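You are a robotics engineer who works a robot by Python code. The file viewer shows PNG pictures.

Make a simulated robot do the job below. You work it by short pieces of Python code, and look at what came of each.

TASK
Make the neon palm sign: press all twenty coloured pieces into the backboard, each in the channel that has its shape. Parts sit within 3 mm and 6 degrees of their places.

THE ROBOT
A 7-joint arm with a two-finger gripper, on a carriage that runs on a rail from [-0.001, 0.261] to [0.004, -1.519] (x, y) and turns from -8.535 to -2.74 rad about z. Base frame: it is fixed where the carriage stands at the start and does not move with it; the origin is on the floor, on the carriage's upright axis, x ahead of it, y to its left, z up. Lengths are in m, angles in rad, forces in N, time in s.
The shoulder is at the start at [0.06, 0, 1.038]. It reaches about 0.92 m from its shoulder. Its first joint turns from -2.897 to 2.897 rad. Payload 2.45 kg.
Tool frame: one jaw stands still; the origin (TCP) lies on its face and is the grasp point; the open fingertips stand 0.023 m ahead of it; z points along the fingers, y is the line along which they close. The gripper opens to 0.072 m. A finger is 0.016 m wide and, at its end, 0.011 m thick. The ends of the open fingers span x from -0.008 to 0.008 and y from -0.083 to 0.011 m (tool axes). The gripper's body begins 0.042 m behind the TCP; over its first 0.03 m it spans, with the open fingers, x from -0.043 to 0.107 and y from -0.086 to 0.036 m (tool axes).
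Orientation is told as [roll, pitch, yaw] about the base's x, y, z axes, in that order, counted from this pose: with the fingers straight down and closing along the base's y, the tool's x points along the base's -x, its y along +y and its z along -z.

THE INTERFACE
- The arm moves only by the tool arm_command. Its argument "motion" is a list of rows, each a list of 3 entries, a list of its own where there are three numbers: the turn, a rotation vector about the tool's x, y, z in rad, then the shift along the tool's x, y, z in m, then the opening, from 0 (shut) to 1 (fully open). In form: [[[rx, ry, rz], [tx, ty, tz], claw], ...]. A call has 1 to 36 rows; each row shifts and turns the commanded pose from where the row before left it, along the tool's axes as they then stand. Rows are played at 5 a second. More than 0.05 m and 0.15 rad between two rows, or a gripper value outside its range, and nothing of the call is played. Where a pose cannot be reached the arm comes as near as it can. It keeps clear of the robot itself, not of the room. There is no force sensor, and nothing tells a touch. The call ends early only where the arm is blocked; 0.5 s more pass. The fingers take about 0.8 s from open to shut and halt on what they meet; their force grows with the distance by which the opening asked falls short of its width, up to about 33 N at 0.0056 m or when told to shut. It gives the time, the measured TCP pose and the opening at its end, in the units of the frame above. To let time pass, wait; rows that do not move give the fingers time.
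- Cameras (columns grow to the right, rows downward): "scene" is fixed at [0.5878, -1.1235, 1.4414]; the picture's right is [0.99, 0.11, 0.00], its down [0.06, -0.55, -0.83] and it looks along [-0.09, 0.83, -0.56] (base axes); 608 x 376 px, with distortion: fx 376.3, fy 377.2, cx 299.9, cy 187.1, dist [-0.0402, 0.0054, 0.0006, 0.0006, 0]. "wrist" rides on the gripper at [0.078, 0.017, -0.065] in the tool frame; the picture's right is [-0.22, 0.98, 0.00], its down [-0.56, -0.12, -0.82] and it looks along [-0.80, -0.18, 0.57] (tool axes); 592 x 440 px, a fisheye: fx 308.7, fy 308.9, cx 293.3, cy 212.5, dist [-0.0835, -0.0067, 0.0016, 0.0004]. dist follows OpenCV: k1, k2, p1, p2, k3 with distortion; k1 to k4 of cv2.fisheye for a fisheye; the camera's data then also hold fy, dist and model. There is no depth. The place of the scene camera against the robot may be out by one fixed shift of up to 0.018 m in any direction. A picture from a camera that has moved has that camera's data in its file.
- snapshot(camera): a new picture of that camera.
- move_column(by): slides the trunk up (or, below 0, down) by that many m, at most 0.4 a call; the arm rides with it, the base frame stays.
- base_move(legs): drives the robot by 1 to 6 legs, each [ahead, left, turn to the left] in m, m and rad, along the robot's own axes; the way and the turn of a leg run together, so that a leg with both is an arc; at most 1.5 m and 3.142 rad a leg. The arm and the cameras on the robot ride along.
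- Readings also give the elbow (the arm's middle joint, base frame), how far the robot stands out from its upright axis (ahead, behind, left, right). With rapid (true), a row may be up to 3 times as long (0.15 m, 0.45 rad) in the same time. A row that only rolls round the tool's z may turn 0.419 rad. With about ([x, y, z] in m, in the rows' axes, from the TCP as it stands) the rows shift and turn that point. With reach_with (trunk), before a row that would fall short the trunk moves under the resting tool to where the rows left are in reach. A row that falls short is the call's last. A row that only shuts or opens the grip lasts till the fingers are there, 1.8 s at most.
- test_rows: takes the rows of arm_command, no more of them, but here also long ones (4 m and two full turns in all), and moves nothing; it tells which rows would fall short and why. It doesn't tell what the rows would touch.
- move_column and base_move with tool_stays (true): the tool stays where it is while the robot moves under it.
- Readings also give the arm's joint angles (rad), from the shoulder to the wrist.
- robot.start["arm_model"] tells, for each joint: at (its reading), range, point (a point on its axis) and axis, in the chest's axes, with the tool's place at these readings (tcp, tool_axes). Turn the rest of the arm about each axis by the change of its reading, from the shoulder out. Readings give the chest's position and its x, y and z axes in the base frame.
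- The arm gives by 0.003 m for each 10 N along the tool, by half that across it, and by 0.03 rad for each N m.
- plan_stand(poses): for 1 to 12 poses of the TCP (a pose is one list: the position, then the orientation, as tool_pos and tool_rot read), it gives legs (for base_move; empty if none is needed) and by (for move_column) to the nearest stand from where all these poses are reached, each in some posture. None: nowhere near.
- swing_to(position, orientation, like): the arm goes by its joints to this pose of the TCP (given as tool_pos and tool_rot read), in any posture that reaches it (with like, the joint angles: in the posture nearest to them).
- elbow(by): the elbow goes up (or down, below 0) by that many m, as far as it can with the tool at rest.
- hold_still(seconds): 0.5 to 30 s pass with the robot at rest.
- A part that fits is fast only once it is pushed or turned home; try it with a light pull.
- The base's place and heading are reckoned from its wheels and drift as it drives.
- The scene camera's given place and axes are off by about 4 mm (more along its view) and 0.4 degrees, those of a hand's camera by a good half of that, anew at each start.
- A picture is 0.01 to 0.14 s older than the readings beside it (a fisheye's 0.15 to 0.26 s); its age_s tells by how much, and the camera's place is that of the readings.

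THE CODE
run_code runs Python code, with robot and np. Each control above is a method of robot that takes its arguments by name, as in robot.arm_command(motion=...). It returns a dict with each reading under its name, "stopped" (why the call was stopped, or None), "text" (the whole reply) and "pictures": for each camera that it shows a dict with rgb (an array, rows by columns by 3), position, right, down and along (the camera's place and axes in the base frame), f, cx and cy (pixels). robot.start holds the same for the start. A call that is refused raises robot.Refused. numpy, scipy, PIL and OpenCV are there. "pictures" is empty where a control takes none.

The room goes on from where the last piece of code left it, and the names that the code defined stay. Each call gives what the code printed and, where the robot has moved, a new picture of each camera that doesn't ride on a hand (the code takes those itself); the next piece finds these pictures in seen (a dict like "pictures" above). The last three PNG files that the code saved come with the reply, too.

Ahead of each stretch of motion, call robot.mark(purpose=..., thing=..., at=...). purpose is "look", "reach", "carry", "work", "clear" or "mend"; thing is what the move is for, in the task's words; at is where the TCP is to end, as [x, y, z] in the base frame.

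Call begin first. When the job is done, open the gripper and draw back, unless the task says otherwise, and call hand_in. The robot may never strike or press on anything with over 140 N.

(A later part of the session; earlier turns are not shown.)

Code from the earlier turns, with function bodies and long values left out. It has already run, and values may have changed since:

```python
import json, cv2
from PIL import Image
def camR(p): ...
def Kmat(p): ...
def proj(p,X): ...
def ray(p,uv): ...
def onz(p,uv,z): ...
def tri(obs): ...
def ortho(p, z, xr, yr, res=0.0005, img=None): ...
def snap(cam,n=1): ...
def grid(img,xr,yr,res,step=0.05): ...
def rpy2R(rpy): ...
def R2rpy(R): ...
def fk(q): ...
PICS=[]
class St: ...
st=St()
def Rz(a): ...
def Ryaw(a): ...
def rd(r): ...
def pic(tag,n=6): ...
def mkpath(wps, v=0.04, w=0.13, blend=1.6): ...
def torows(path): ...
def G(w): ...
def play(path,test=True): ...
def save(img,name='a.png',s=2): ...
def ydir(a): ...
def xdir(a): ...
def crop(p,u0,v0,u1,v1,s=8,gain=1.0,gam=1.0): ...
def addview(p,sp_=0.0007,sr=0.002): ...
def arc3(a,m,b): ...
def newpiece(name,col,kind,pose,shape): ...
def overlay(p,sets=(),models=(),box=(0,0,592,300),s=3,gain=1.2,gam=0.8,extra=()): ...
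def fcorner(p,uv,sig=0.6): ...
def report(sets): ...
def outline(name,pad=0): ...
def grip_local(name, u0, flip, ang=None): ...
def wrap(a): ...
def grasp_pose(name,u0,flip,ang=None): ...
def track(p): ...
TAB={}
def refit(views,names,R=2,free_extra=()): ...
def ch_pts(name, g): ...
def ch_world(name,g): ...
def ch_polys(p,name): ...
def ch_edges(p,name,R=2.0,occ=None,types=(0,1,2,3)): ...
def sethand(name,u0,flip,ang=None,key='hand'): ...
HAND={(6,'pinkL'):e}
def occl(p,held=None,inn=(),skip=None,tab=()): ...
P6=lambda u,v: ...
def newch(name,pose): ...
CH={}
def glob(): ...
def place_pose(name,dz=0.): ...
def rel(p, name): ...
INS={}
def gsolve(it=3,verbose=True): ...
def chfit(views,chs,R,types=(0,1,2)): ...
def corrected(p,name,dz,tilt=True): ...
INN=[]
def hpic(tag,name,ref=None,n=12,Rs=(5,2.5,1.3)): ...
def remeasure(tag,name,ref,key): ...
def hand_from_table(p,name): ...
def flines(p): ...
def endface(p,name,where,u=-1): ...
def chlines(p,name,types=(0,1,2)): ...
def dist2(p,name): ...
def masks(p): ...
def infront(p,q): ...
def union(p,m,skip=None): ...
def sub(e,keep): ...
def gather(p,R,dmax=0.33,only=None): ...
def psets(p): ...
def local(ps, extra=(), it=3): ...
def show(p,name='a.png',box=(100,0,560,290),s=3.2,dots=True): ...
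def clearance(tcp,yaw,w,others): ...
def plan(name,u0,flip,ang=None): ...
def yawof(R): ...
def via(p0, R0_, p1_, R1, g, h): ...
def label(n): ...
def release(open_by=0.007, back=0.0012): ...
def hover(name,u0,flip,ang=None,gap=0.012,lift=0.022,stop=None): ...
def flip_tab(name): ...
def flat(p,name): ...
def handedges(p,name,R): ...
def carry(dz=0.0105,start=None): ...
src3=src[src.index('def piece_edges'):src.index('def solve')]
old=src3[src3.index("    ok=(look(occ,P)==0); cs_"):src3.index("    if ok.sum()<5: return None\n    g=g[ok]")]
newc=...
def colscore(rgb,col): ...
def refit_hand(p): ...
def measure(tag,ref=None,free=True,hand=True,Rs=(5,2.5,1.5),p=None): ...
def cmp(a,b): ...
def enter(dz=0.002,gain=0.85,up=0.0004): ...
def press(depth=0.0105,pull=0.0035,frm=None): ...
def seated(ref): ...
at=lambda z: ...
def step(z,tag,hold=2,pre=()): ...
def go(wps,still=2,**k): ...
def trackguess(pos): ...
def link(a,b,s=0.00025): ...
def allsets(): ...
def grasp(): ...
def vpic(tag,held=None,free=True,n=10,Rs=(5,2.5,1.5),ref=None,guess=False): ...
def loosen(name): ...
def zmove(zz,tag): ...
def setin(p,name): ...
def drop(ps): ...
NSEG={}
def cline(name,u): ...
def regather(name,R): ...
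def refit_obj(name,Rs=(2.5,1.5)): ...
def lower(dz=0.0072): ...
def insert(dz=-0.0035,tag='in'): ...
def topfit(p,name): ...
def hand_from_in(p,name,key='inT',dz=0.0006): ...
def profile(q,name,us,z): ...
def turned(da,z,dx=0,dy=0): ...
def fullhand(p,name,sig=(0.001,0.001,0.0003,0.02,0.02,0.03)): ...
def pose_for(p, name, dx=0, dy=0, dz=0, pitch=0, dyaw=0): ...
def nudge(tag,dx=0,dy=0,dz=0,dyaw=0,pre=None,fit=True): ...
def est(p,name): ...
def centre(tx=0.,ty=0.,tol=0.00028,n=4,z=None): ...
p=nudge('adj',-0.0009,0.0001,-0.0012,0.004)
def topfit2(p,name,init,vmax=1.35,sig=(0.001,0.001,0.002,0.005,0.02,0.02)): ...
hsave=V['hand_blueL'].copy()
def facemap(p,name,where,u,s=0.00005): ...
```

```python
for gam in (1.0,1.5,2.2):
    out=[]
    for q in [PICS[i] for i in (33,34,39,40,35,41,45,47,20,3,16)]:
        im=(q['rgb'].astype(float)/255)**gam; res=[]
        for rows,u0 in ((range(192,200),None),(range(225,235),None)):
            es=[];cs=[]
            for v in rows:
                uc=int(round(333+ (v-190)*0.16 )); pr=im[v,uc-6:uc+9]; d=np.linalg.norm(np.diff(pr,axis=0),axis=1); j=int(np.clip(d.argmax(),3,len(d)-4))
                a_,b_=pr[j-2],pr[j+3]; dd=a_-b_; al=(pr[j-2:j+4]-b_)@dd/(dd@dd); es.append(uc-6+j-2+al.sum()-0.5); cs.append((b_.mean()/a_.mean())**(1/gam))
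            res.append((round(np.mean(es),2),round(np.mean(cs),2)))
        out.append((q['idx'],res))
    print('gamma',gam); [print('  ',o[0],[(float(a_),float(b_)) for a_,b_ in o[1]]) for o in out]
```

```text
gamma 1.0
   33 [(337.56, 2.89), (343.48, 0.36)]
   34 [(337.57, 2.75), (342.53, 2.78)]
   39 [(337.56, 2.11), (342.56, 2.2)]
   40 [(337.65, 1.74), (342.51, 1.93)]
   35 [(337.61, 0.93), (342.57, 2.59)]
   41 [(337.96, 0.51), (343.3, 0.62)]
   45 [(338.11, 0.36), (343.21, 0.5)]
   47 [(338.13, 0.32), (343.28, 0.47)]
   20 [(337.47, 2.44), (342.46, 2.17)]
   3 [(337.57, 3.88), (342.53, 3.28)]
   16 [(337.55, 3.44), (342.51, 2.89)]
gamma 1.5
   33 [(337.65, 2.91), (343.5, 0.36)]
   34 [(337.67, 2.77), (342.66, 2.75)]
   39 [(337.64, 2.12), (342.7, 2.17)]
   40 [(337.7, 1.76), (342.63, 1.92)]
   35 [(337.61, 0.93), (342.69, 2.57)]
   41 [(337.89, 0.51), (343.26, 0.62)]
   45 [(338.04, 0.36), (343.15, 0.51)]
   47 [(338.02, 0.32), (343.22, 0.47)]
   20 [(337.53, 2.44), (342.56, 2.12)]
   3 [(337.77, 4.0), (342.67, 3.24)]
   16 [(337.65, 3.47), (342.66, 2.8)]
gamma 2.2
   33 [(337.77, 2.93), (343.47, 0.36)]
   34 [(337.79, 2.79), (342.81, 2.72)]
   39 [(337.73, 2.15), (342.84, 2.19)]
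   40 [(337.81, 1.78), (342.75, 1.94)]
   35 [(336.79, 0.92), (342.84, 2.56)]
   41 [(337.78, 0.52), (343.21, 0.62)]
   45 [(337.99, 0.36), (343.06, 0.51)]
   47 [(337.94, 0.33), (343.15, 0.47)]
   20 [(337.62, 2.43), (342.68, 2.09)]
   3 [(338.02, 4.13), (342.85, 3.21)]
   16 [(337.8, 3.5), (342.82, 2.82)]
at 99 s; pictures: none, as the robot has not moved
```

```python
GAM=2.8
newc2=newc.replace("a=prof[i,jj-6]; b=prof[i,jj+6]; d_=a-b; d_=d_-0.7*d_.mean()","a=lin[i,jj-6]; b=lin[i,jj+6]; d_=a-b; d_=d_-0.5*d_.mean()").replace("al=(prof[i,jj-6:jj+7]-b)@d_/((a-b)@d_+1e-9)","al=(lin[i,jj-6:jj+7]-b)@d_/((a-b)@d_+1e-15)").replace("if np.linalg.norm(a-b)<12","if np.linalg.norm(prof[i,jj-6]-prof[i,jj+6])<12")
newc2="    il=(img/255)**GAM; lin=(samp(il,pts+0.5*t[:,None])+samp(il,pts-0.5*t[:,None]))/2\n"+newc2
exec(src3.replace(old,newc2),globals())
FAC=[2]
def section(name,v):
    W,Hs,H,wb,k1,k2=V['sec']; a=np.abs(v)
    if KIND[name]=='dot':
        r,Hs,H=V['sh_'+name]; ph=np.minimum(a,1)*np.pi/2
        return np.sign(v)*np.where(a<=1,r-(H-Hs)*(1-np.sin(ph)),r)*(a>0)+0*v, np.where(a<=1,Hs+(H-Hs)*np.cos(ph),Hs*(2-a))
    n=FAC[0]; ph=np.linspace(0,1,n+1); y=W/2*np.sin(ph*np.pi/2); z=Hs+(H-Hs)*np.cos(ph*np.pi/2); y[1:-1]+=k1; z[1:-1]+=k2
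    return np.sign(v)*np.interp(a,np.r_[ph,2],np.r_[y,W/2+wb]), np.interp(a,np.r_[ph,2],np.r_[z,0])
def rings(name):
    n=49 if KIND[name]=='dot' else max(int(slen(name)/0.0015),12)
    if name in NSEG: n=NSEG[name]*6+1
    return np.linspace(-1,1,n),np.r_[-2,-1.75,-1.5,-1.25,np.linspace(-1,1,13),1.25,1.5,1.75,2]
_cline1=cline
def cline(name,u):
    c,t=_cline1(name,u)
    if KIND[name]=='arc':   # the ends are cut square to the last chord
        q=V['sh_'+name]; u=np.asarray(u,float); seg=SEGL.get(name,0.0095); e=np.clip((np.abs(u)*q[0]/2-(q[0]/2-seg/2))/(seg/2),0,1)
        k=(q[1]+2*q[2]*np.sign(u)+2*q[3]+2*q[4]*np.sign(u))*2/q[0]; th=np.arctan2(t[:,1],t[:,0])-np.sign(u)*e*k*seg/2; t=np.c_[np.cos(th),np.sin(th)]
    return c,t
SEGL={}
setp('sec',[0.012,0.014,0.02,0,0,0],[0.001,0.002,0.001,0.0004,0.0003,0.0003])
tabviews=[1,2,3,4,16,17,33,34,39,40]
hold={17:'blueL',34:'pinkS',40:'blueM'}
def tabsets(R=1.5):
    out=[]
    for k in [k for k in TAB if k[0] in tabviews and k[1] not in ('white','dot')]:
        q=PICS[k[0]]; q.setdefault('gm',gripmask(q)); qq=dict(q); qq['held']=None; m=masks(qq); e=piece_edges(q,k[1],'tab',R,union(q,m,k[1]))
        if e: e['wt']=0.4; TAB[k]=e; out.append(e)
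    return out
keepV={k:v.copy() for k,v in V.items()}
for nf in (3,2):
    FAC[0]=nf
    for k in keepV: V[k][:]=keepV[k]
    for it in range(2):
        ss=tabsets(); sd=solve(ss+[e for k,e in CH.items() if k[0] in (6,7,20)],['sec','bias','ztab']+list({k for e in ss for k in e['deps'] if k[:2] in ('sh','ta') or k[0]=='v'}),3)
    r=np.concatenate([e['res']() for e in ss]); print(nf,V['sec']*1e3,sd['sec']*1e3,V['bias'],V['ztab'],len(r),np.median(np.abs(r))*1.48,np.sqrt(np.mean(np.minimum(r**2,1))))
    vv=np.abs(np.concatenate([e['g'][:,1] for e in ss])); print([(round(lo,2),int(((vv>=lo)&(vv<lo+0.25)).sum()),round(float(np.median(r[(vv>=lo)&(vv<lo+0.25)])),2)) for lo in np.arange(0,2.01,0.25) if ((vv>=lo)&(vv<lo+0.25)).sum()>5])
```

```text
3 [11.7193 13.5267 20.1493 -0.2394  0.1055 -0.4569] [0.0848 0.1625 0.0975 0.0518 0.044  0.0848] [0.0723] [0.8384] 3149 0.21262754416547305 0.2654644084618916
[(np.float64(0.0), 120, -0.03), (np.float64(0.25), 490, -0.02), (np.float64(0.5), 602, 0.01), (np.float64(0.75), 53, -0.05), (np.float64(1.0), 278, 0.01), (np.float64(1.25), 113, -0.03), (np.float64(1.5), 112, -0.08), (np.float64(1.75), 95, -0.08), (np.float64(2.0), 1286, -0.0)]
2 [11.33   14.8207 20.1773 -0.0398 -0.0232 -0.7601] [0.0887 0.1233 0.0815 0.0548 0.0731 0.0875] [0.1037] [0.8387] 3137 0.21405534705212018 0.26929272776756896
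[(np.float64(0.0), 233, -0.02), (np.float64(0.25), 36, -0.01), (np.float64(0.5), 713, 0.01), (np.float64(0.75), 50, -0.04), (np.float64(1.0), 478, 0.03), (np.float64(1.25), 115, -0.08), (np.float64(1.5), 128, -0.07), (np.float64(1.75), 98, -0.06), (np.float64(2.0), 1286, 0.0)]
at 99 s; pictures: none, as the robot has not moved
```

```python
def trial():
    for it in range(2):
        ss=tabsets(); sd=solve(ss+[e for k,e in CH.items() if k[0] in (6,7,20)],['sec','bias','ztab']+list({k for e in ss for k in e['deps'] if k[:2] in ('sh','ta') or k[0]=='v'}),2)
    r=np.concatenate([e['res']() for e in ss]); print('GAM',GAM,'facets',FAC,V['sec']*1e3,V['bias'],V['ztab'],round(np.median(np.abs(r))*1.48,3))
    for i,n in ((45,'blueL'),(31,'blueL'),(44,'blueM'),(47,'blueM'),(35,'pinkL'),(20,'pinkL'),(38,'pinkS'),(47,'pinkS'),(68,'blueL'),(49,'blueL')):
        print(n,end=' '); topfit2(PICS[i],n,[0,0,0.001,0,0,0])
for GAM,nf in ((2.8,2),(1.8,2),(1.8,3)):
    FAC[0]=nf
    for k in keepV: V[k][:]=keepV[k]
    trial()
```

```text
GAM 2.8 facets [2] [11.3411 14.7422 20.1634 -0.0351 -0.0133 -0.7548] [0.1077] [0.8387] 0.216
blueL 45 hover_in_blueL [-0.09  0.6   0.35  0.43 -1.63 -0.32] sd [0.3 0.1 0.3 4.9 7.7 2.7] n 57 res 0.01 0.22
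blueL 31 press3_blueL [ 0.48  0.01  0.1  -0.32  5.93 -4.72] sd [0.2 0.2 0.4 4.9 6.6 3.8] n 46 res -0.0 0.21
blueM 44 pull_blueM [ 0.1  -0.3   1.47  0.5   0.82  5.71] sd [ 0.5  0.3  0.4  5.  14.6  9.3] n 24 res 0.03 0.24
blueM 47 low_blueL [ 0.16 -0.12  0.8   0.34 -1.15 -3.12] sd [0.8 0.4 0.5 4.9 4.8 3.9] n 54 res -0.01 0.2
pinkL 35 over_pinkS [-0.49  0.09  1.12 -0.07 -8.11  5.06] sd [ 0.7  0.2  0.7  5.  11.8  3.7] n 59 res 0.01 0.29
pinkL 20 low2_blueL [-0.09  0.19  1.1   0.08 -2.35  6.15] sd [0.6 0.6 0.5 5.  7.3 8.8] n 43 res -0.01 0.21
pinkS 38 pull_pinkS [-0.4   0.07  0.98 -0.18 -8.01  2.06] sd [ 0.8  0.3  0.7  5.  17.4  9.6] n 11 res -0.07 0.45
pinkS 47 low_blueL [-0.05  0.05  1.03 -0.06  0.01 -1.44] sd [ 0.6  0.7  0.7  5.  15.1 14.9] n 19 res -0.0 0.11
blueL 68 press_blueL [  0.31  -0.06   1.46   0.01 -14.52  -1.76] sd [0.3 0.1 0.4 4.9 5.2 2.3] n 41 res -0.05 0.26
blueL 49 press_blueL [ 0.11  0.    1.18  0.23 -9.53  0.36] sd [0.3 0.1 0.4 4.9 6.5 2.3] n 38 res -0.02 0.42
GAM 1.8 facets [2] [11.4321 14.7324 20.0443 -0.0201  0.0856 -0.8515] [0.0345] [0.8387] 0.2
blueL 45 hover_in_blueL [ 0.03  0.62  0.64  0.61 -5.05 -1.95] sd [0.3 0.1 0.3 4.9 7.2 2.6] n 56 res 0.0 0.24
blueL 31 press3_blueL [ 0.3   0.12  0.5  -0.51  8.63 -6.58] sd [0.2 0.2 0.4 4.9 6.7 3.8] n 46 res -0.01 0.27
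blueM 44 pull_blueM [ 0.35 -0.45  1.98  0.51  0.79  7.5 ] sd [ 0.5  0.3  0.4  5.  14.5  9.4] n 24 res 0.03 0.28
blueM 47 low_blueL [ 0.1  -0.06  1.1   0.45  0.42 -4.43] sd [0.8 0.4 0.5 4.9 4.9 4. ] n 54 res -0.02 0.21
pinkL 35 over_pinkS [-0.6   0.1   1.47 -0.03 -8.72  5.17] sd [ 0.7  0.2  0.7  5.  11.8  3.7] n 59 res -0.03 0.22
pinkL 20 low2_blueL [-0.16  0.3   1.42 -0.08 -5.39 10.03] sd [0.6 0.6 0.5 5.  7.4 8.9] n 43 res -0.04 0.34
pinkS 38 pull_pinkS [-0.22  0.15  1.02 -0.17 -6.08  2.87] sd [ 0.8  0.3  0.7  5.  16.   9.7] n 12 res -0.16 0.56
pinkS 47 low_blueL [-0.08  0.12  1.18 -0.06 -0.27 -1.09] sd [ 0.6  0.7  0.7  5.  15.1 14.9] n 19 res -0.0 0.08
blueL 68 press_blueL [  0.41  -0.14   1.86   0.08 -12.94  -1.15] sd [0.3 0.1 0.3 4.9 5.1 2.1] n 39 res -0.03 0.26
blueL 49 press_blueL [ 0.16  0.02  1.45  0.56 -8.78  0.14] sd [0.4 0.1 0.4 4.9 7.2 2.5] n 37 res -0.05 0.25
GAM 1.8 facets [3] [11.7419 13.8458 20.0846 -0.1828  0.1351 -0.6101] [-0.011] [0.8386] 0.205
blueL 45 hover_in_blueL [  0.51   0.51   0.77  -0.22 -10.19  -2.95] sd [0.3 0.1 0.4 4.9 7.  2.5] n 59 res -0.02 0.21
blueL 31 press3_blueL [ 0.44 -0.06  0.03 -0.08  0.76 -5.84] sd [0.2 0.2 0.3 4.9 6.9 4.1] n 50 res 0.0 0.21
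blueM 44 pull_blueM [ 0.59 -0.48  2.06  0.32  1.24  4.82] sd [ 0.5  0.2  0.3  5.  14.2  9.4] n 27 res -0.03 0.19
blueM 47 low_blueL [ 0.17 -0.13  0.88  0.16 -0.79 -5.12] sd [0.8 0.4 0.4 4.9 4.7 3.8] n 59 res -0.02 0.23
pinkL 35 over_pinkS [-0.48  0.01  1.3   0.79 -1.41  3.83] sd [ 0.7  0.2  0.7  4.9 12.1  3.8] n 64 res -0.03 0.24
pinkL 20 low2_blueL [-0.16  0.3   1.28  0.11 -4.23  9.57] sd [0.6 0.6 0.5 5.  7.4 8.8] n 49 res -0.04 0.33
pinkS 38 pull_pinkS [ 0.02  0.05  0.68 -0.02  3.02  5.78] sd [ 0.8  0.3  0.7  5.  17.4 10.1] n 12 res -0.15 0.52
pinkS 47 low_blueL [-0.05  0.11  1.27 -0.02  0.45 -0.15] sd [ 0.6  0.7  0.7  5.  15.2 15.2] n 18 res -0.0 0.09
blueL 68 press_blueL [  1.15  -0.15   2.04   0.15 -12.21  -1.2 ] sd [0.3 0.1 0.2 4.9 4.1 1.8] n 47 res -0.02 0.25
blueL 49 press_blueL [ 0.71  0.01  1.65  0.62 -7.31  1.2 ] sd [0.3 0.1 0.3 4.9 5.6 2.1] n 47 res -0.0 0.26
at 99 s; pictures: none, as the robot has not moved
```

```python
GAM=2.8; FAC[0]=2
for k in keepV: V[k][:]=keepV[k]
for it in range(2):
    ss=tabsets(); sd=solve(ss+[e for k,e in CH.items() if k[0] in (6,7,20)],['sec','bias','ztab']+list({k for e in ss for k in e['deps'] if k[:2] in ('sh','ta') or k[0]=='v'}),2)
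for i in (20,30,21,23): q=PICS[i]; topfit2(q,'blueL',[0,0,{20:0.005,30:0.0015,21:0.0025,23:0.0005}[i],0,0,0])
for i,z,pi in ((47,6,0),(48,1.3,-5),(50,3.3,-8),(51,1.3,-8),(52,3,-5),(53,4.5,5),(54,3.6,14),(55,3.6,14),(56,5.6,10),(57,8,38),(63,8.6,38),(64,3.4,20),(65,2.4,8),(66,1.8,-3),(67,1.4,-8),(69,4,-16),(70,3.7,-14)):
    topfit2(PICS[i],'blueL',[0,0,z/1e3,0,pi/1e3,0]); k=V['inT_blueL']*1e3; print('        near z %.1f far z %.1f  near y %.2f far y %.2f'%(k[2]-0.07*k[4],k[2]+0.07*k[4],k[1]+0.07*k[5],k[1]-0.07*k[5]),'track z',round(track(PICS[i])[0][2]*1e3,1))
```

```text
20 low2_blueL [-0.65  0.71  4.89 -0.55  9.8  -5.31] sd [0.3 0.3 0.4 4.9 7.1 4. ] n 43 res 0.01 0.26
30 stair_blueL [ 0.38 -0.39  1.38 -0.4   2.45 -5.82] sd [0.2 0.2 0.4 4.9 6.1 3.8] n 46 res 0.01 0.24
21 enter_blueL [ 0.19 -0.23  2.02 -0.67  4.77 -6.36] sd [0.3 0.2 0.4 5.  6.9 4. ] n 42 res 0.01 0.26
23 press_blueL [ 0.07 -0.12  0.12 -0.36  6.68 -5.23] sd [0.3 0.2 0.4 4.9 6.6 3.9] n 45 res 0.0 0.24
47 low_blueL [-0.37  0.18  5.5   0.35  4.63 -1.4 ] sd [0.4 0.1 0.4 4.9 8.4 2.5] n 33 res -0.0 0.16
        near z 5.2 far z 5.8  near y 0.09 far y 0.28 track z -0.7
48 in_blueL [ 0.14 -0.01  1.25 -0.1  -8.53  0.34] sd [0.3 0.1 0.4 4.9 6.2 2.2] n 39 res -0.05 0.22
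        near z 1.8 far z 0.6  near y 0.01 far y -0.04 track z 4.8
50 pull_blueL [  0.36  -0.54   3.28   0.51 -11.2   -2.57] sd [0.3 0.1 0.3 4.9 6.5 2.2] n 39 res -0.04 0.31
        near z 4.1 far z 2.5  near y -0.72 far y -0.36 track z -0.8
51 in_blueL [  0.43  -0.48   1.68   0.64 -16.97  -3.84] sd [0.3 0.1 0.3 4.9 4.7 1.8] n 40 res -0.04 0.2
        near z 2.9 far z 0.5  near y -0.75 far y -0.22 track z 4.3
52 free_blueL [ 0.15 -0.15  3.09  0.57 -5.9  -2.17] sd [0.3 0.1 0.2 4.9 5.1 1.9] n 41 res -0.01 0.24
        near z 3.5 far z 2.7  near y -0.30 far y -0.00 track z -1.8
53 free_blueL [-0.58 -0.14  4.74  0.66  5.42 -3.16] sd [0.3 0.1 0.2 4.9 4.4 1.8] n 40 res 0.0 0.22
        near z 4.4 far z 5.1  near y -0.36 far y 0.08 track z -0.8
54 in_blueL [-0.55 -0.07  3.6   0.88 15.55 -4.46] sd [0.3 0.1 0.2 4.9 4.6 1.8] n 40 res 0.02 0.22
        near z 2.5 far z 4.7  near y -0.38 far y 0.24 track z 6.4
55 wig_blueL [-0.47 -0.03  3.61  0.22 13.18 -3.76] sd [0.2 0.1 0.2 4.9 4.4 1.9] n 42 res -0.03 0.24
        near z 2.7 far z 4.5  near y -0.29 far y 0.23 track z 1.0
56 clear_blueL [-0.67 -0.3   5.55  0.07 10.37  1.08] sd [0.2 0.1 0.2 4.9 4.3 1.8] n 46 res 0.0 0.28
        near z 4.8 far z 6.3  near y -0.22 far y -0.37 track z -2.6
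57 dip_blueL [-1.9   0.04  8.25  0.32 35.28  0.15] sd [0.3 0.1 0.3 4.9 6.  2.3] n 37 res 0.02 0.31
        near z 5.8 far z 10.7  near y 0.05 far y 0.03 track z 1.9
63 adj_blueL [-0.52 -0.35  8.58  0.53 37.43  0.91] sd [0.3 0.1 0.3 5.  6.3 2.3] n 34 res -0.01 0.22
        near z 6.0 far z 11.2  near y -0.29 far y -0.41 track z 0.5
64 dip_blueL [ 0.23 -0.06  3.51  0.58 18.72  3.36] sd [0.3 0.1 0.3 4.9 5.1 2.1] n 37 res -0.02 0.18
        near z 2.2 far z 4.8  near y 0.17 far y -0.30 track z 0.5
65 dip_blueL [0.31 0.06 2.51 0.3  2.19 0.18] sd [0.3 0.1 0.3 4.9 5.3 2.2] n 41 res -0.03 0.36
        near z 2.4 far z 2.7  near y 0.07 far y 0.05 track z 0.4
66 dip_blueL [ 0.54 -0.09  2.01  0.53 -8.8  -1.15] sd [0.3 0.1 0.3 4.9 5.1 2.1] n 39 res -0.06 0.25
        near z 2.6 far z 1.4  near y -0.17 far y -0.01 track z 0.5
67 dip_blueL [  0.53  -0.1    1.68   0.41 -15.73  -2.09] sd [0.2 0.1 0.2 4.9 4.2 1.9] n 44 res -0.03 0.17
        near z 2.8 far z 0.6  near y -0.24 far y 0.05 track z 0.2
69 free_blueL [ -0.07   0.14   4.26   0.35 -21.09  -4.49] sd [0.2 0.1 0.2 4.9 3.7 1.7] n 43 res -0.02 0.18
        near z 5.7 far z 2.8  near y -0.17 far y 0.46 track z -0.1
70 adj_blueL [ -0.14   0.09   3.9    0.16 -16.96  -4.03] sd [0.3 0.1 0.3 4.9 4.8 2. ] n 38 res -0.01 0.18
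        near z 5.1 far z 2.7  near y -0.19 far y 0.37 track z 0.8
at 99 s; pictures: none, as the robot has not moved
```

```python
def topfit(p,name):
    a,b=rel(p,name); 
    try: topfit2(p,name,np.r_[a/1e3,np.radians(b)],sig=(0.001,0.001,0.002,0.005,0.02,0.02 if KIND[name]!='dot' else 1e-9))
    except Exception as ex: print('no upper edges'); return
    k=V['inT_'+name]*1e3; L=slen(name)/2; print('        +end z %.1f -end z %.1f  +end y %.2f -end y %.2f'%(k[2]-L*k[4],k[2]+L*k[4],k[1]+L*k[5],k[1]-L*k[5]))
topfit2(p,'blueL',[0,0,0.0039,0,-0.017,-0.004]); V['hand_blueL'][:]=hand_from_in(p,'blueL',dz=0.)
p=nudge('adj',0.0009,0.0006,0.0003,0.008)
```

```text
70 adj_blueL [ -0.15   0.1    3.88   0.2  -16.84  -4.03] sd [0.3 0.1 0.3 4.9 5.1 2. ] n 38 res -0.01 0.19
t 99.2 meas [ 0.4931 -0.2618  0.8845] rpy [-0.92 -3.61 97.29] w 0.0134 | meas-cmd mm [-1.7 -2.5  0.2] deg [-0.25  0.12 -0.62] | q [0.075, 0.782, 0.672, 1.983, -0.937, 0.695, -0.801] chest z 1.0388 stopped None
(71, 'blueL', 22, -0.09, 0.3) 
piece in channel mm [-0.14  0.12  3.39] deg [-0.15 -1.23 -0.12] track [-2.4 -5.2 -0. ] hand [  -2.1   -3.6  -29.1  128.2  -24.5 3013.9] n 1589
71 adj_blueL [ -0.21   0.11   3.34  -2.19 -20.52  -2.78] sd [0.3 0.1 0.3 4.9 4.5 1.9] n 40 res -0.02 0.2
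        +end z 4.9 -end z 1.8  +end y -0.09 -end y 0.32
at 99 s; pictures: scene
```

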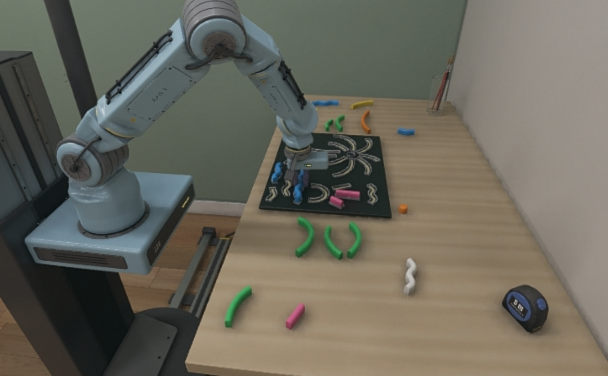

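```python
p=nudge('adj',0.0008,0.0010,0.0003,0.006)
```

```text
t 99.9 meas [ 0.4933 -0.2617  0.8843] rpy [-0.57 -3.55 97.8 ] w 0.0134 | meas-cmd mm [-2.5 -1.6 -0.3] deg [-0.35  0.45 -0.42] | q [0.077, 0.785, 0.675, 1.977, -0.935, 0.709, -0.817] chest z 1.0388 stopped None
(72, 'blueL', 23, -0.02, 0.31) 
piece in channel mm [-0.09  0.14  3.28] deg [-0.54 -1.45  0.32] track [-3.2 -4.3 -0.4] hand [  -2.1   -3.6  -29.1  128.2  -24.5 3013.9] n 1568
72 adj_blueL [ -0.07   0.12   3.3   -8.75 -25.67  -2.79] sd [0.2 0.1 0.2 4.9 4.  1.7] n 44 res 0.01 0.29
        +end z 5.2 -end z 1.4  +end y -0.09 -end y 0.33
at 100 s; pictures: scene
```

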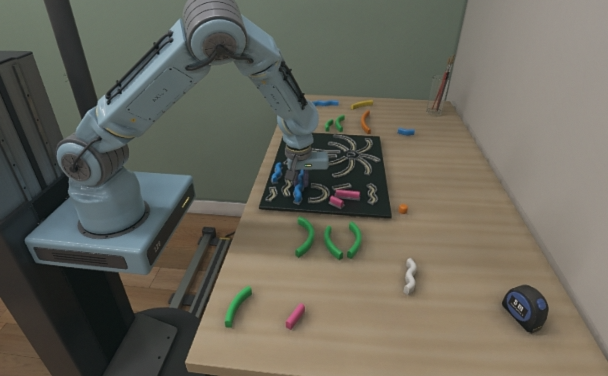

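```python
a=V['ch_blueL'][2]; t=st.p-0.0016*ydir(a)+[0,0,-0.0025]; R=rz(-0.008)@st.R
play([(t,R,0.)]); st.zero=t.copy(); st.cur['w']=0.0145
setp('in_blueL',[0,0,0.0013,0,-0.01,0],[0.001,0.001,0.003,0.02,0.03,0.02],mean=np.zeros(6)); drop((70,71,72))
release(open_by=0.008,back=0.002)
uq=0.4; tl,al,wl=grip_local('blueL',uq,True); q=V['ch_blueL']; tg=place2(tl[None],q,V['zb'][0])[0]; ya=wrap(al+q[2]); print(tg,np.degrees(ya),wl)
robot.mark(purpose='mend',thing=label('blueL'),at=tg.round(4).tolist())
th=tg+0.002*ydir(ya)+[0,0,0.021]-np.array([-0.0013,-0.0043,0])
go([(st.p+[0,-0.002,0.007],None,None,0.02),(th,Ryaw(ya),G(0.0235),0.02)])
p=vpic('look_blueL',n=24); local([p]); gather(p,1.5); sd=local([p]); print(V['in_blueL']*1e3,sd['in_blueL']*1e3,track(p)[0]*1e3)
topfit2(p,'blueL',V['in_blueL'].copy())
Image.fromarray(np.hstack([overlay(p,box=(215,0,345,200),s=6,gain=1.5),overlay(p,models=[('blueL','inT')],box=(215,0,345,200),s=6,gain=1.5,extra=chlines(p,'blueL',(1,2)))])).save('a.png')
```

```text
t 100.4 meas [ 0.4943 -0.2617  0.8825] rpy [-0.86 -3.84 97.69] w 0.0134 | meas-cmd mm [ 0.1 -1.6  0.4] deg [-0.03  0.21 -0.1 ] | q [0.077, 0.787, 0.672, 1.983, -0.937, 0.691, -0.805] chest z 1.0388 stopped None
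t 101.8 meas [ 0.4925 -0.2601  0.897 ] rpy [-0.92 -3.78 97.75] w 0.0224 | meas-cmd mm [0.3 0.3 0.9] deg [-0.08  0.15 -0.04] | q [0.091, 0.761, 0.696, 1.984, -0.918, 0.719, -0.831] chest z 1.0387 stopped None
[ 0.4865 -0.2925  0.8828] 90.17207465408606 0.013008851741314803
t 103.1 meas [ 0.486  -0.2873  0.9059] rpy [ 0.06 -0.29 90.41] w 0.0227 | meas-cmd mm [0.2 0.9 2.1] deg [0.29 0.06 0.24] | q [0.096, 0.709, 0.651, 2.018, -0.901, 0.752, -0.759] chest z 1.0388 stopped None
[ -0.1356   0.4015   0.7533   2.5123 -18.643   -5.6346] [ 0.6594  0.3182  0.6246 15.8858  9.8676  4.1705] [-0.2602 -3.0333  1.0968]
73 look_blueL [ -0.02   0.41   0.8    2.76 -20.97  -6.66] sd [0.6 0.2 0.5 4.9 8.4 3.5] n 54 res 0.01 0.24
at 103 s; pictures: scene, a.png
```

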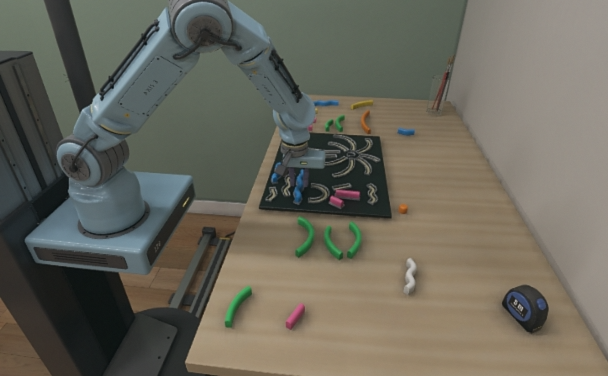

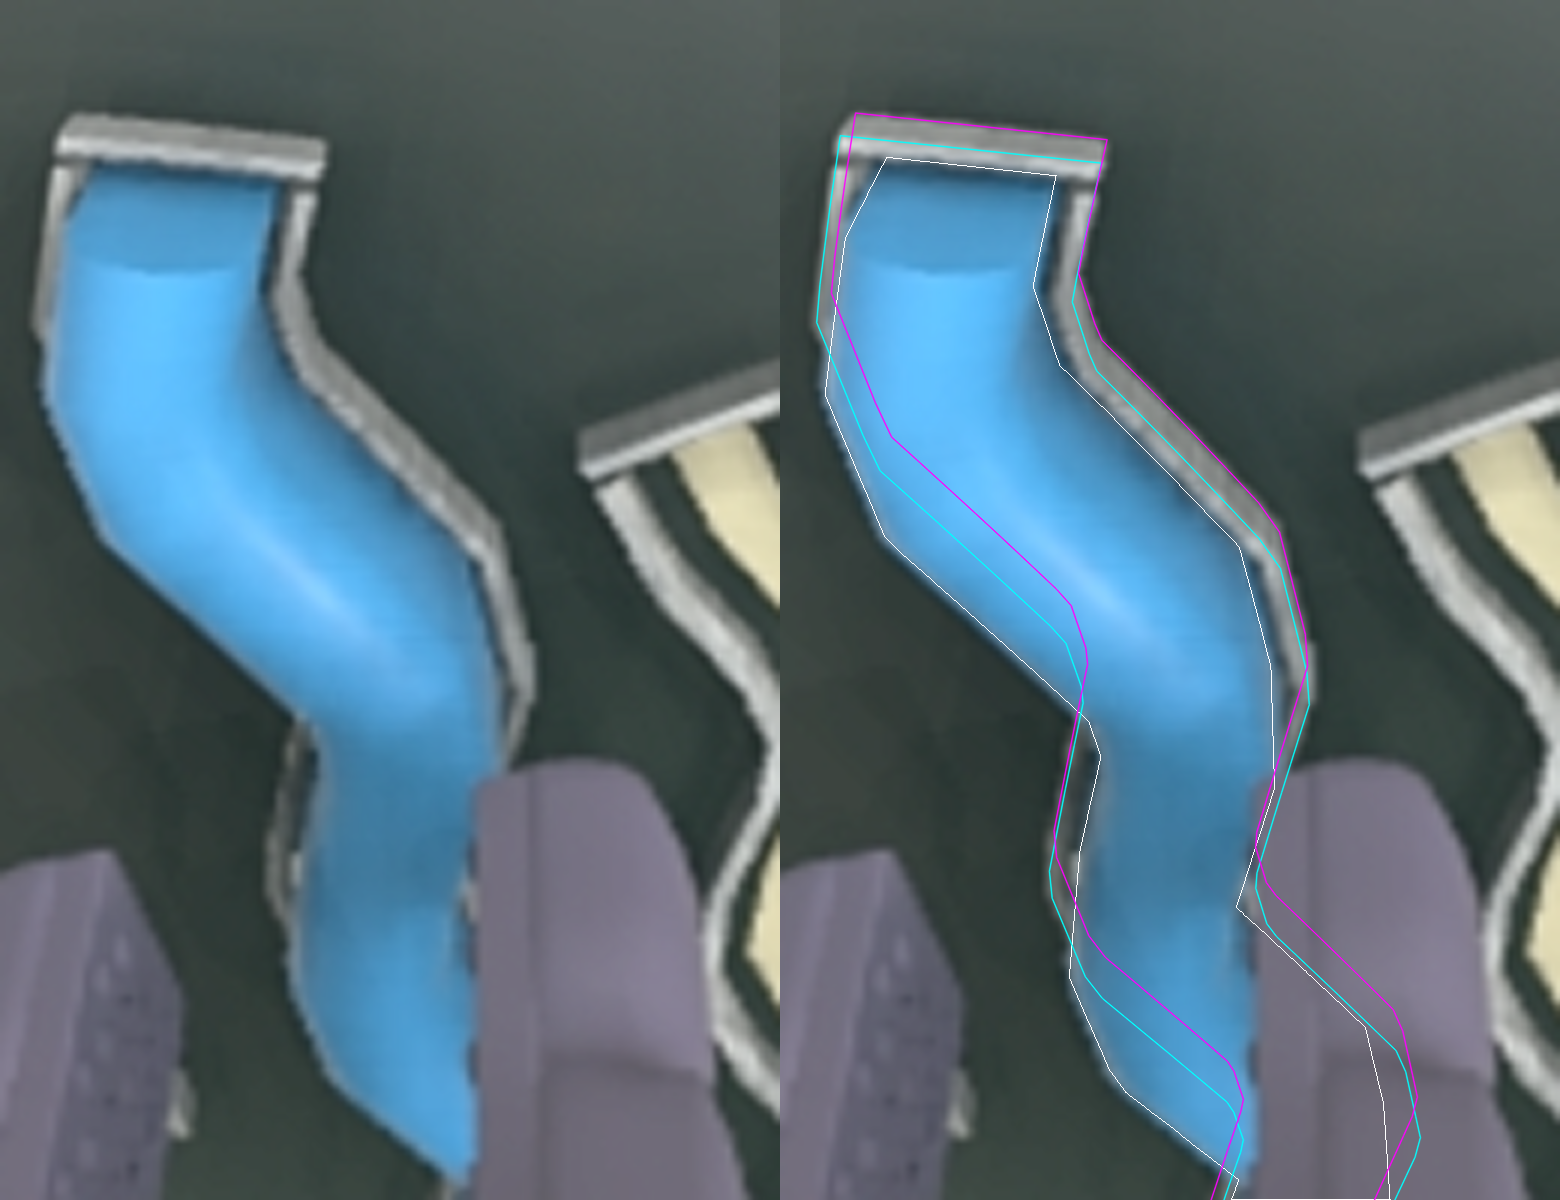

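```python
name='blueL'; sethand(name,uq,True); V['hand_blueL'][1]-=0.0004
st.cur=dict(name=name,u0=uq,flip=True,ang=None,w=0.0135,h0=V['hand_blueL'].copy())
t,R,_=pose_for(p,name,0,0.0003,0.0013); R=st.R; y=ydir(ya)
go([(t+0.0015*y+[0,0,0.012],R,None,0.015),(t+0.0015*y,R,None,0.012)],blend=1.0)
p=vpic('around_blueL',ref=p,n=16); print(rel(p,name),track(p)[0]*1e3); topfit2(p,'blueL',V['in_blueL'].copy())
Image.fromarray(np.hstack([overlay(p,box=(205,20,335,220),s=6,gain=1.5),overlay(p,models=[('blueL','inT')],box=(205,20,335,220),s=6,gain=1.5,extra=chlines(p,'blueL',(1,2)))])).save('a.png')
```

```text
t 104.2 meas [ 0.4848 -0.2915  0.884 ] rpy [ 0.   -0.17 90.07] w 0.0227 | meas-cmd mm [-0.3 -2.1  1. ] deg [ 0.17  0.   -0.1 ] | q [0.07, 0.742, 0.609, 2.032, -0.927, 0.696, -0.703] chest z 1.0388 stopped None
(array([ 1.2441, -2.4802,  0.2689]), array([-0.0829,  0.0513, -0.0449])) [-1.5108 -4.307   0.0556]
74 around_blueL [  0.14   0.28   1.05   5.29 -18.32  -5.98] sd [0.7 0.3 0.5 4.9 8.1 3.9] n 51 res 0.08 0.52
at 104 s; pictures: scene, a.png
```

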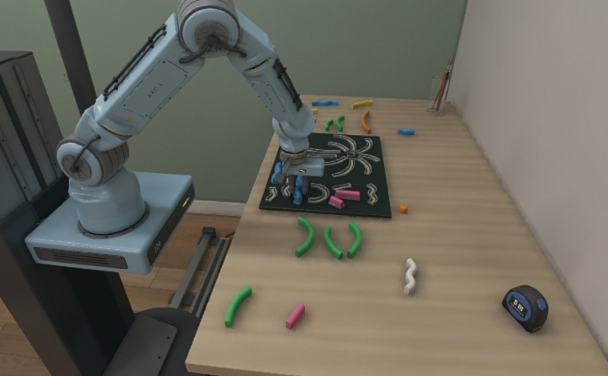

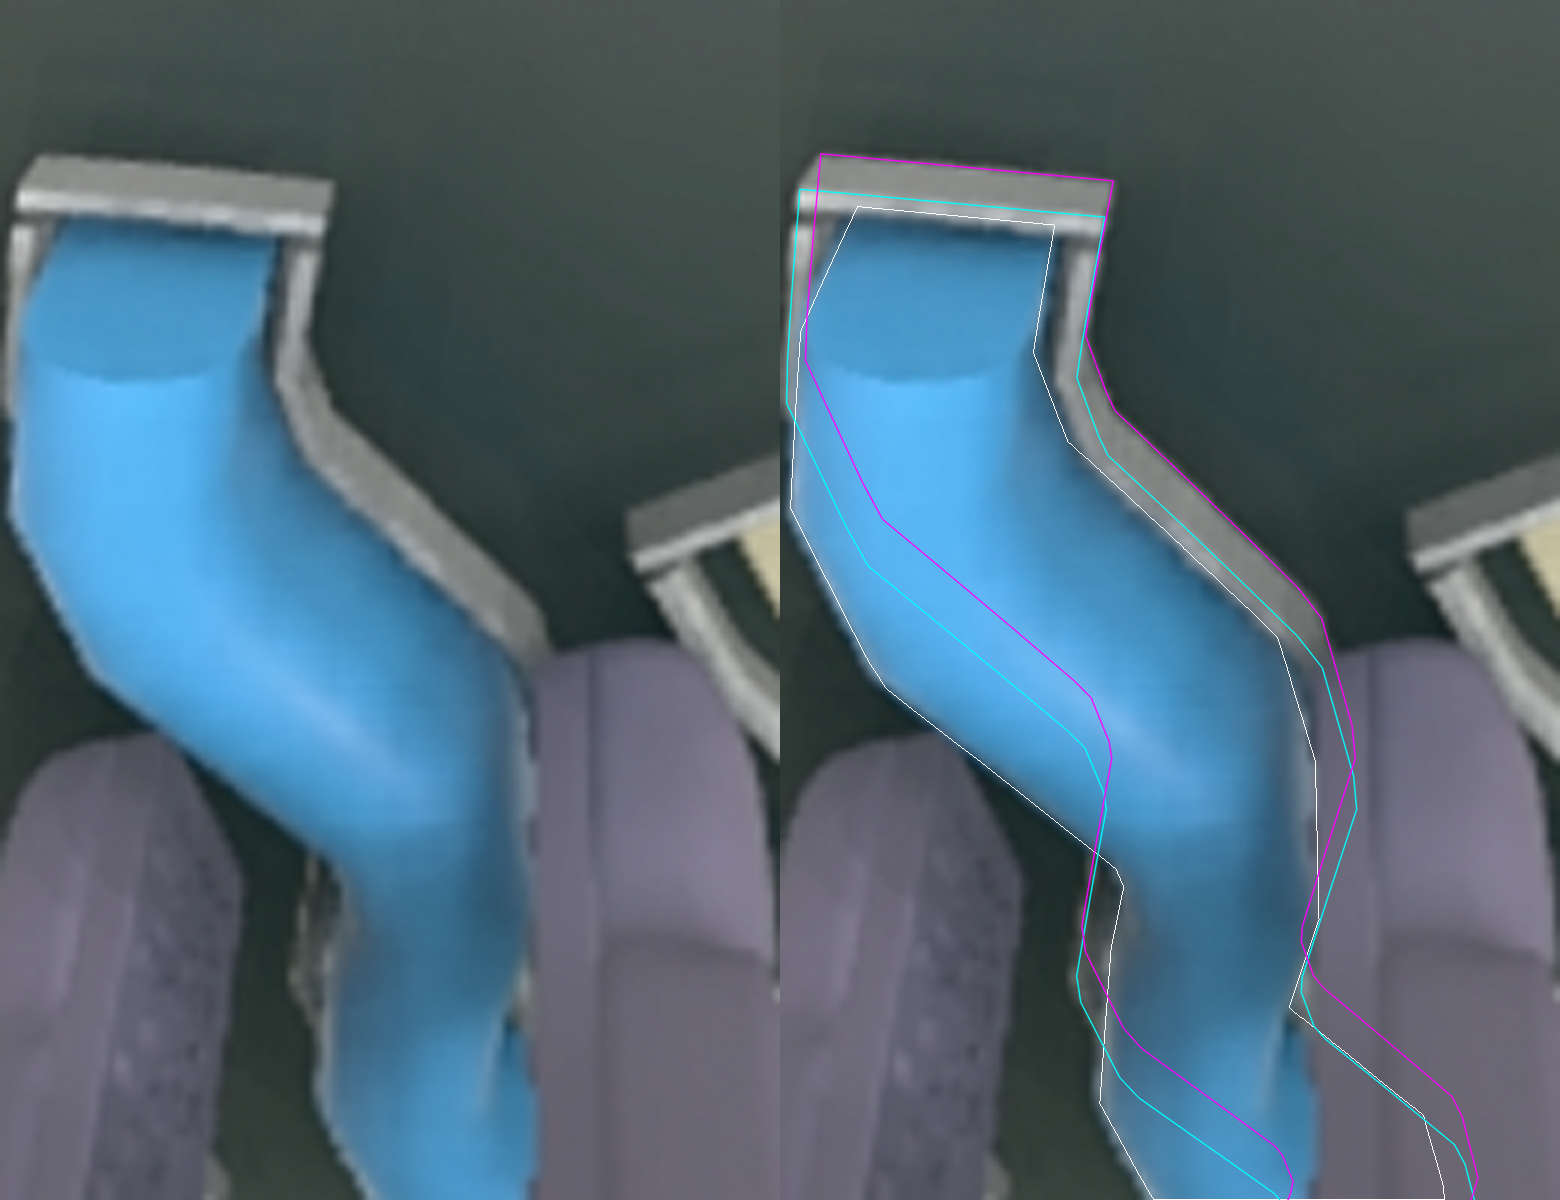

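```python
sd=local([PICS[73],p]); gather(p,1.5); gather(PICS[73],1.5); sd=local([PICS[73],p]); k=V['in_blueL']*1e3; print(k,sd['in_blueL']*1e3,'near z',k[2]-0.07*k[4],'near y',k[1]+0.07*k[5]); print(rel(p,name))
a=V['ch_blueL'][2]; t=st.p-0.0019*xdir(a)+0.0027*ydir(a)+[0,0,0.001]
play([(t,st.R,G(0.018))]*3)
p=vpic('around_blueL',ref=p,n=8); print(rel(p,name),track(p)[0]*1e3)
```

```text
[ -0.4661   0.7171   0.5751  24.2139 -11.8952  -3.0804] [ 0.3998  0.2463  0.3485 13.6958  6.346   2.7637] near z 1.4077257944249346 near y 0.5014860843427177
(array([ 1.2417, -2.4802,  0.2586]), array([-0.0779,  0.0727, -0.0573]))
t 104.9 meas [ 0.4879 -0.2877  0.8842] rpy [ 0.17 -0.06 90.07] w 0.0182 | meas-cmd mm [ 0.1 -0.2  0.2] deg [ 0.06  0.17 -0.1 ] | q [0.068, 0.745, 0.611, 2.021, -0.923, 0.709, -0.712] chest z 1.0388 stopped None
(array([-0.7299, -0.6144,  1.4834]), array([-0.1133,  0.0493, -0.1155])) [-2.3639 -4.2099  0.2766]
at 105 s; pictures: scene
```

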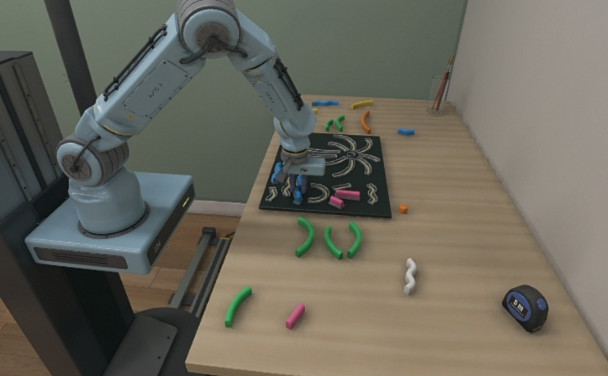

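```python
robot.mark(purpose='work',thing=label('blueL'),at=place_pose('blueL',0.)[0].round(4).tolist())
t=st.p+0.0005*xdir(a)+0.0007*ydir(a); st.seat=t-[0,0,0.0015]; st.Rs=st.R
play([(t,st.R,G(0.018)),(t,st.R,0.),(t,st.R,0.),(t,st.R,0.)]); INN.remove('blueL')
for k in [k for k in INS if k[1]=='blueL']: del INS[k]
st.cur['pl']=p; p=measure('regrip',ref=p,free=False,hand=False,Rs=(3,1.5)); topfit2(p,'blueL',[0,0,0.001,0,-0.012,0]); pg=p
p=zmove([-0.003,-0.0085],'press'); topfit2(p,'blueL',[0,0,0.001,0,-0.006,0])
dif=np.clip(128+3*(p['rgb'].astype(int)-pg['rgb'].astype(int)),0,255).astype(np.uint8)
Image.fromarray(np.hstack([crop(x,200,20,335,240,4.5,g_,0.8) for x,g_ in ((pg,1.5),(p,1.5),(dif,1))])).save('a.png')
```

```text
t 106.2 meas [ 0.488  -0.2882  0.884 ] rpy [-0.06 -0.06 89.67] w 0.0134 | meas-cmd mm [-0.5 -0.2 -0. ] deg [ 0.06 -0.06 -0.5 ] | q [0.066, 0.745, 0.607, 2.021, -0.925, 0.705, -0.705] chest z 1.0388 stopped None
(76, 'blueL', 52, 0.01, 0.12) 
piece in channel mm [-0.18 -0.2   1.23] deg [-0.03 -0.07 -0.43] track [-2.9 -4.1  0.1] hand [   28.    -10.3   -31.      0.      0.  -3138.5] n 1262
76 regrip_blueL [ 0.11  0.27  0.69  0.42 -6.21  0.9 ] sd [ 0.7  0.6  0.8  5.  10.9  9.3] n 29 res -0.0 0.35
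t 107.1 meas [ 0.4865 -0.2896  0.8836] rpy [-0.11 -0.06 89.67] w 0.0137 | meas-cmd mm [-2.  -1.6  9.6] deg [ 0.06 -0.11 -0.5 ] | q [0.061, 0.745, 0.602, 2.021, -0.929, 0.7, -0.696] chest z 1.0379 stopped None
(77, 'blueL', 53, -0.0, 0.17) 
piece in channel mm [-0.16 -0.17  1.21] deg [ 0.25 -0.04 -0.49] track [-3.  -4.2 10. ] hand [   28.    -10.3   -31.      0.      0.  -3138.5] n 1276
77 press_blueL [ 0.12  0.49  0.48  0.56 -7.02 -2.45] sd [ 0.7  0.5  0.7  5.  10.5  7.6] n 30 res 0.06 0.35
at 107 s; pictures: scene, a.png
```

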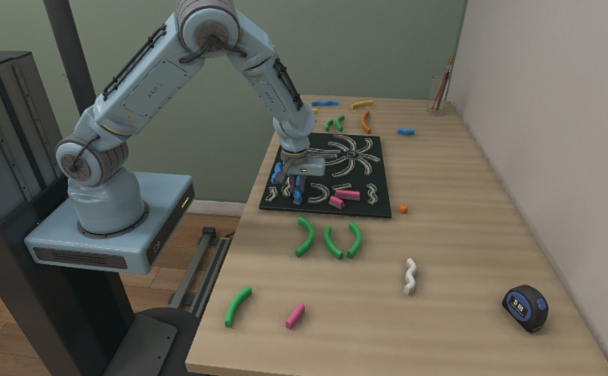

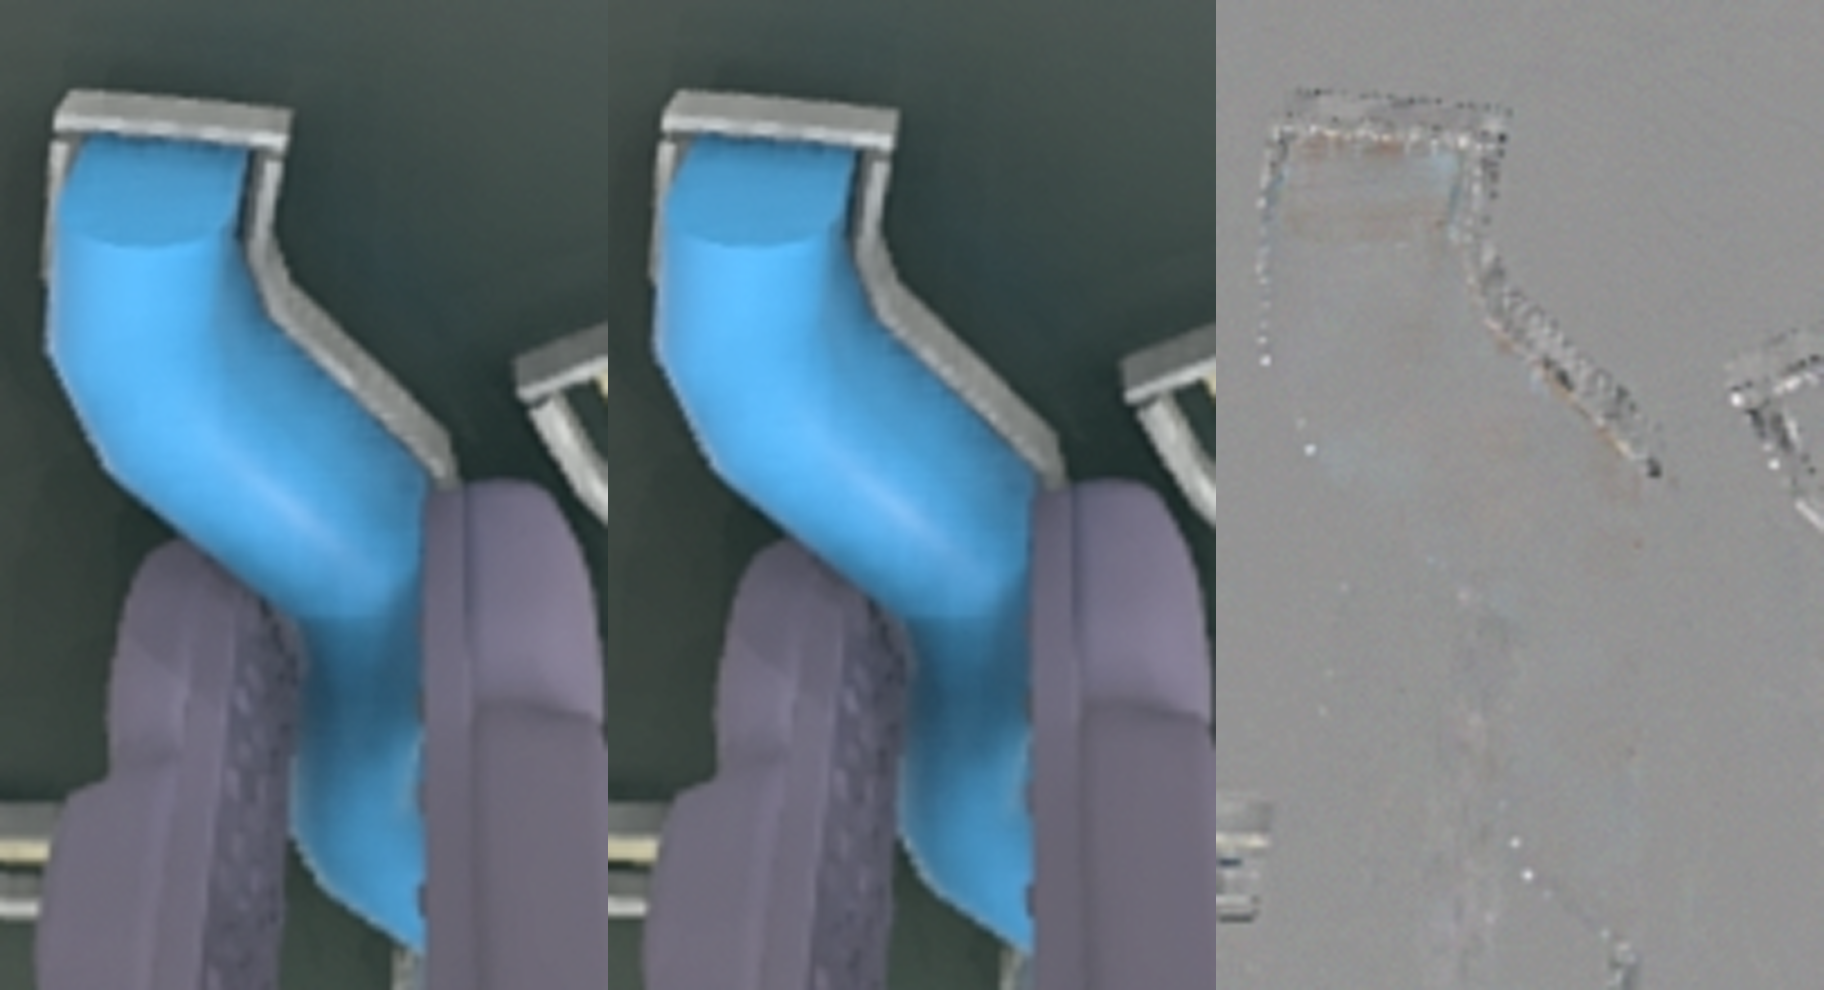

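```python
import inspect
p=zmove([-0.002,0.0034],'pull'); topfit(p,'blueL'); show(p)
```

```text
t 108.1 meas [ 0.4877 -0.2884  0.8845] rpy [ 0.4   0.34 89.55] w 0.0131 | meas-cmd mm [-0.8 -0.4 -1.4] deg [-0.34  0.4  -0.62] | q [0.065, 0.744, 0.607, 2.016, -0.92, 0.719, -0.714] chest z 1.0382 stopped None
(78, 'blueL', 51, 0.02, 0.13) 
piece in channel mm [-0.14 -0.16  1.17] deg [-0.05 -0.17 -0.53] track [-2.8 -4.1 -1.8] hand [   28.    -10.3   -31.      0.      0.  -3138.5] n 1260
78 pull_blueL [ 0.07  0.4   0.56 -0.34 -7.89 -0.71] sd [ 0.7  0.5  0.7  5.  10.2  8. ] n 31 res 0.04 0.32
        +end z 1.1 -end z -0.0  +end y 0.35 -end y 0.46
at 108 s; pictures: scene, a.png
```

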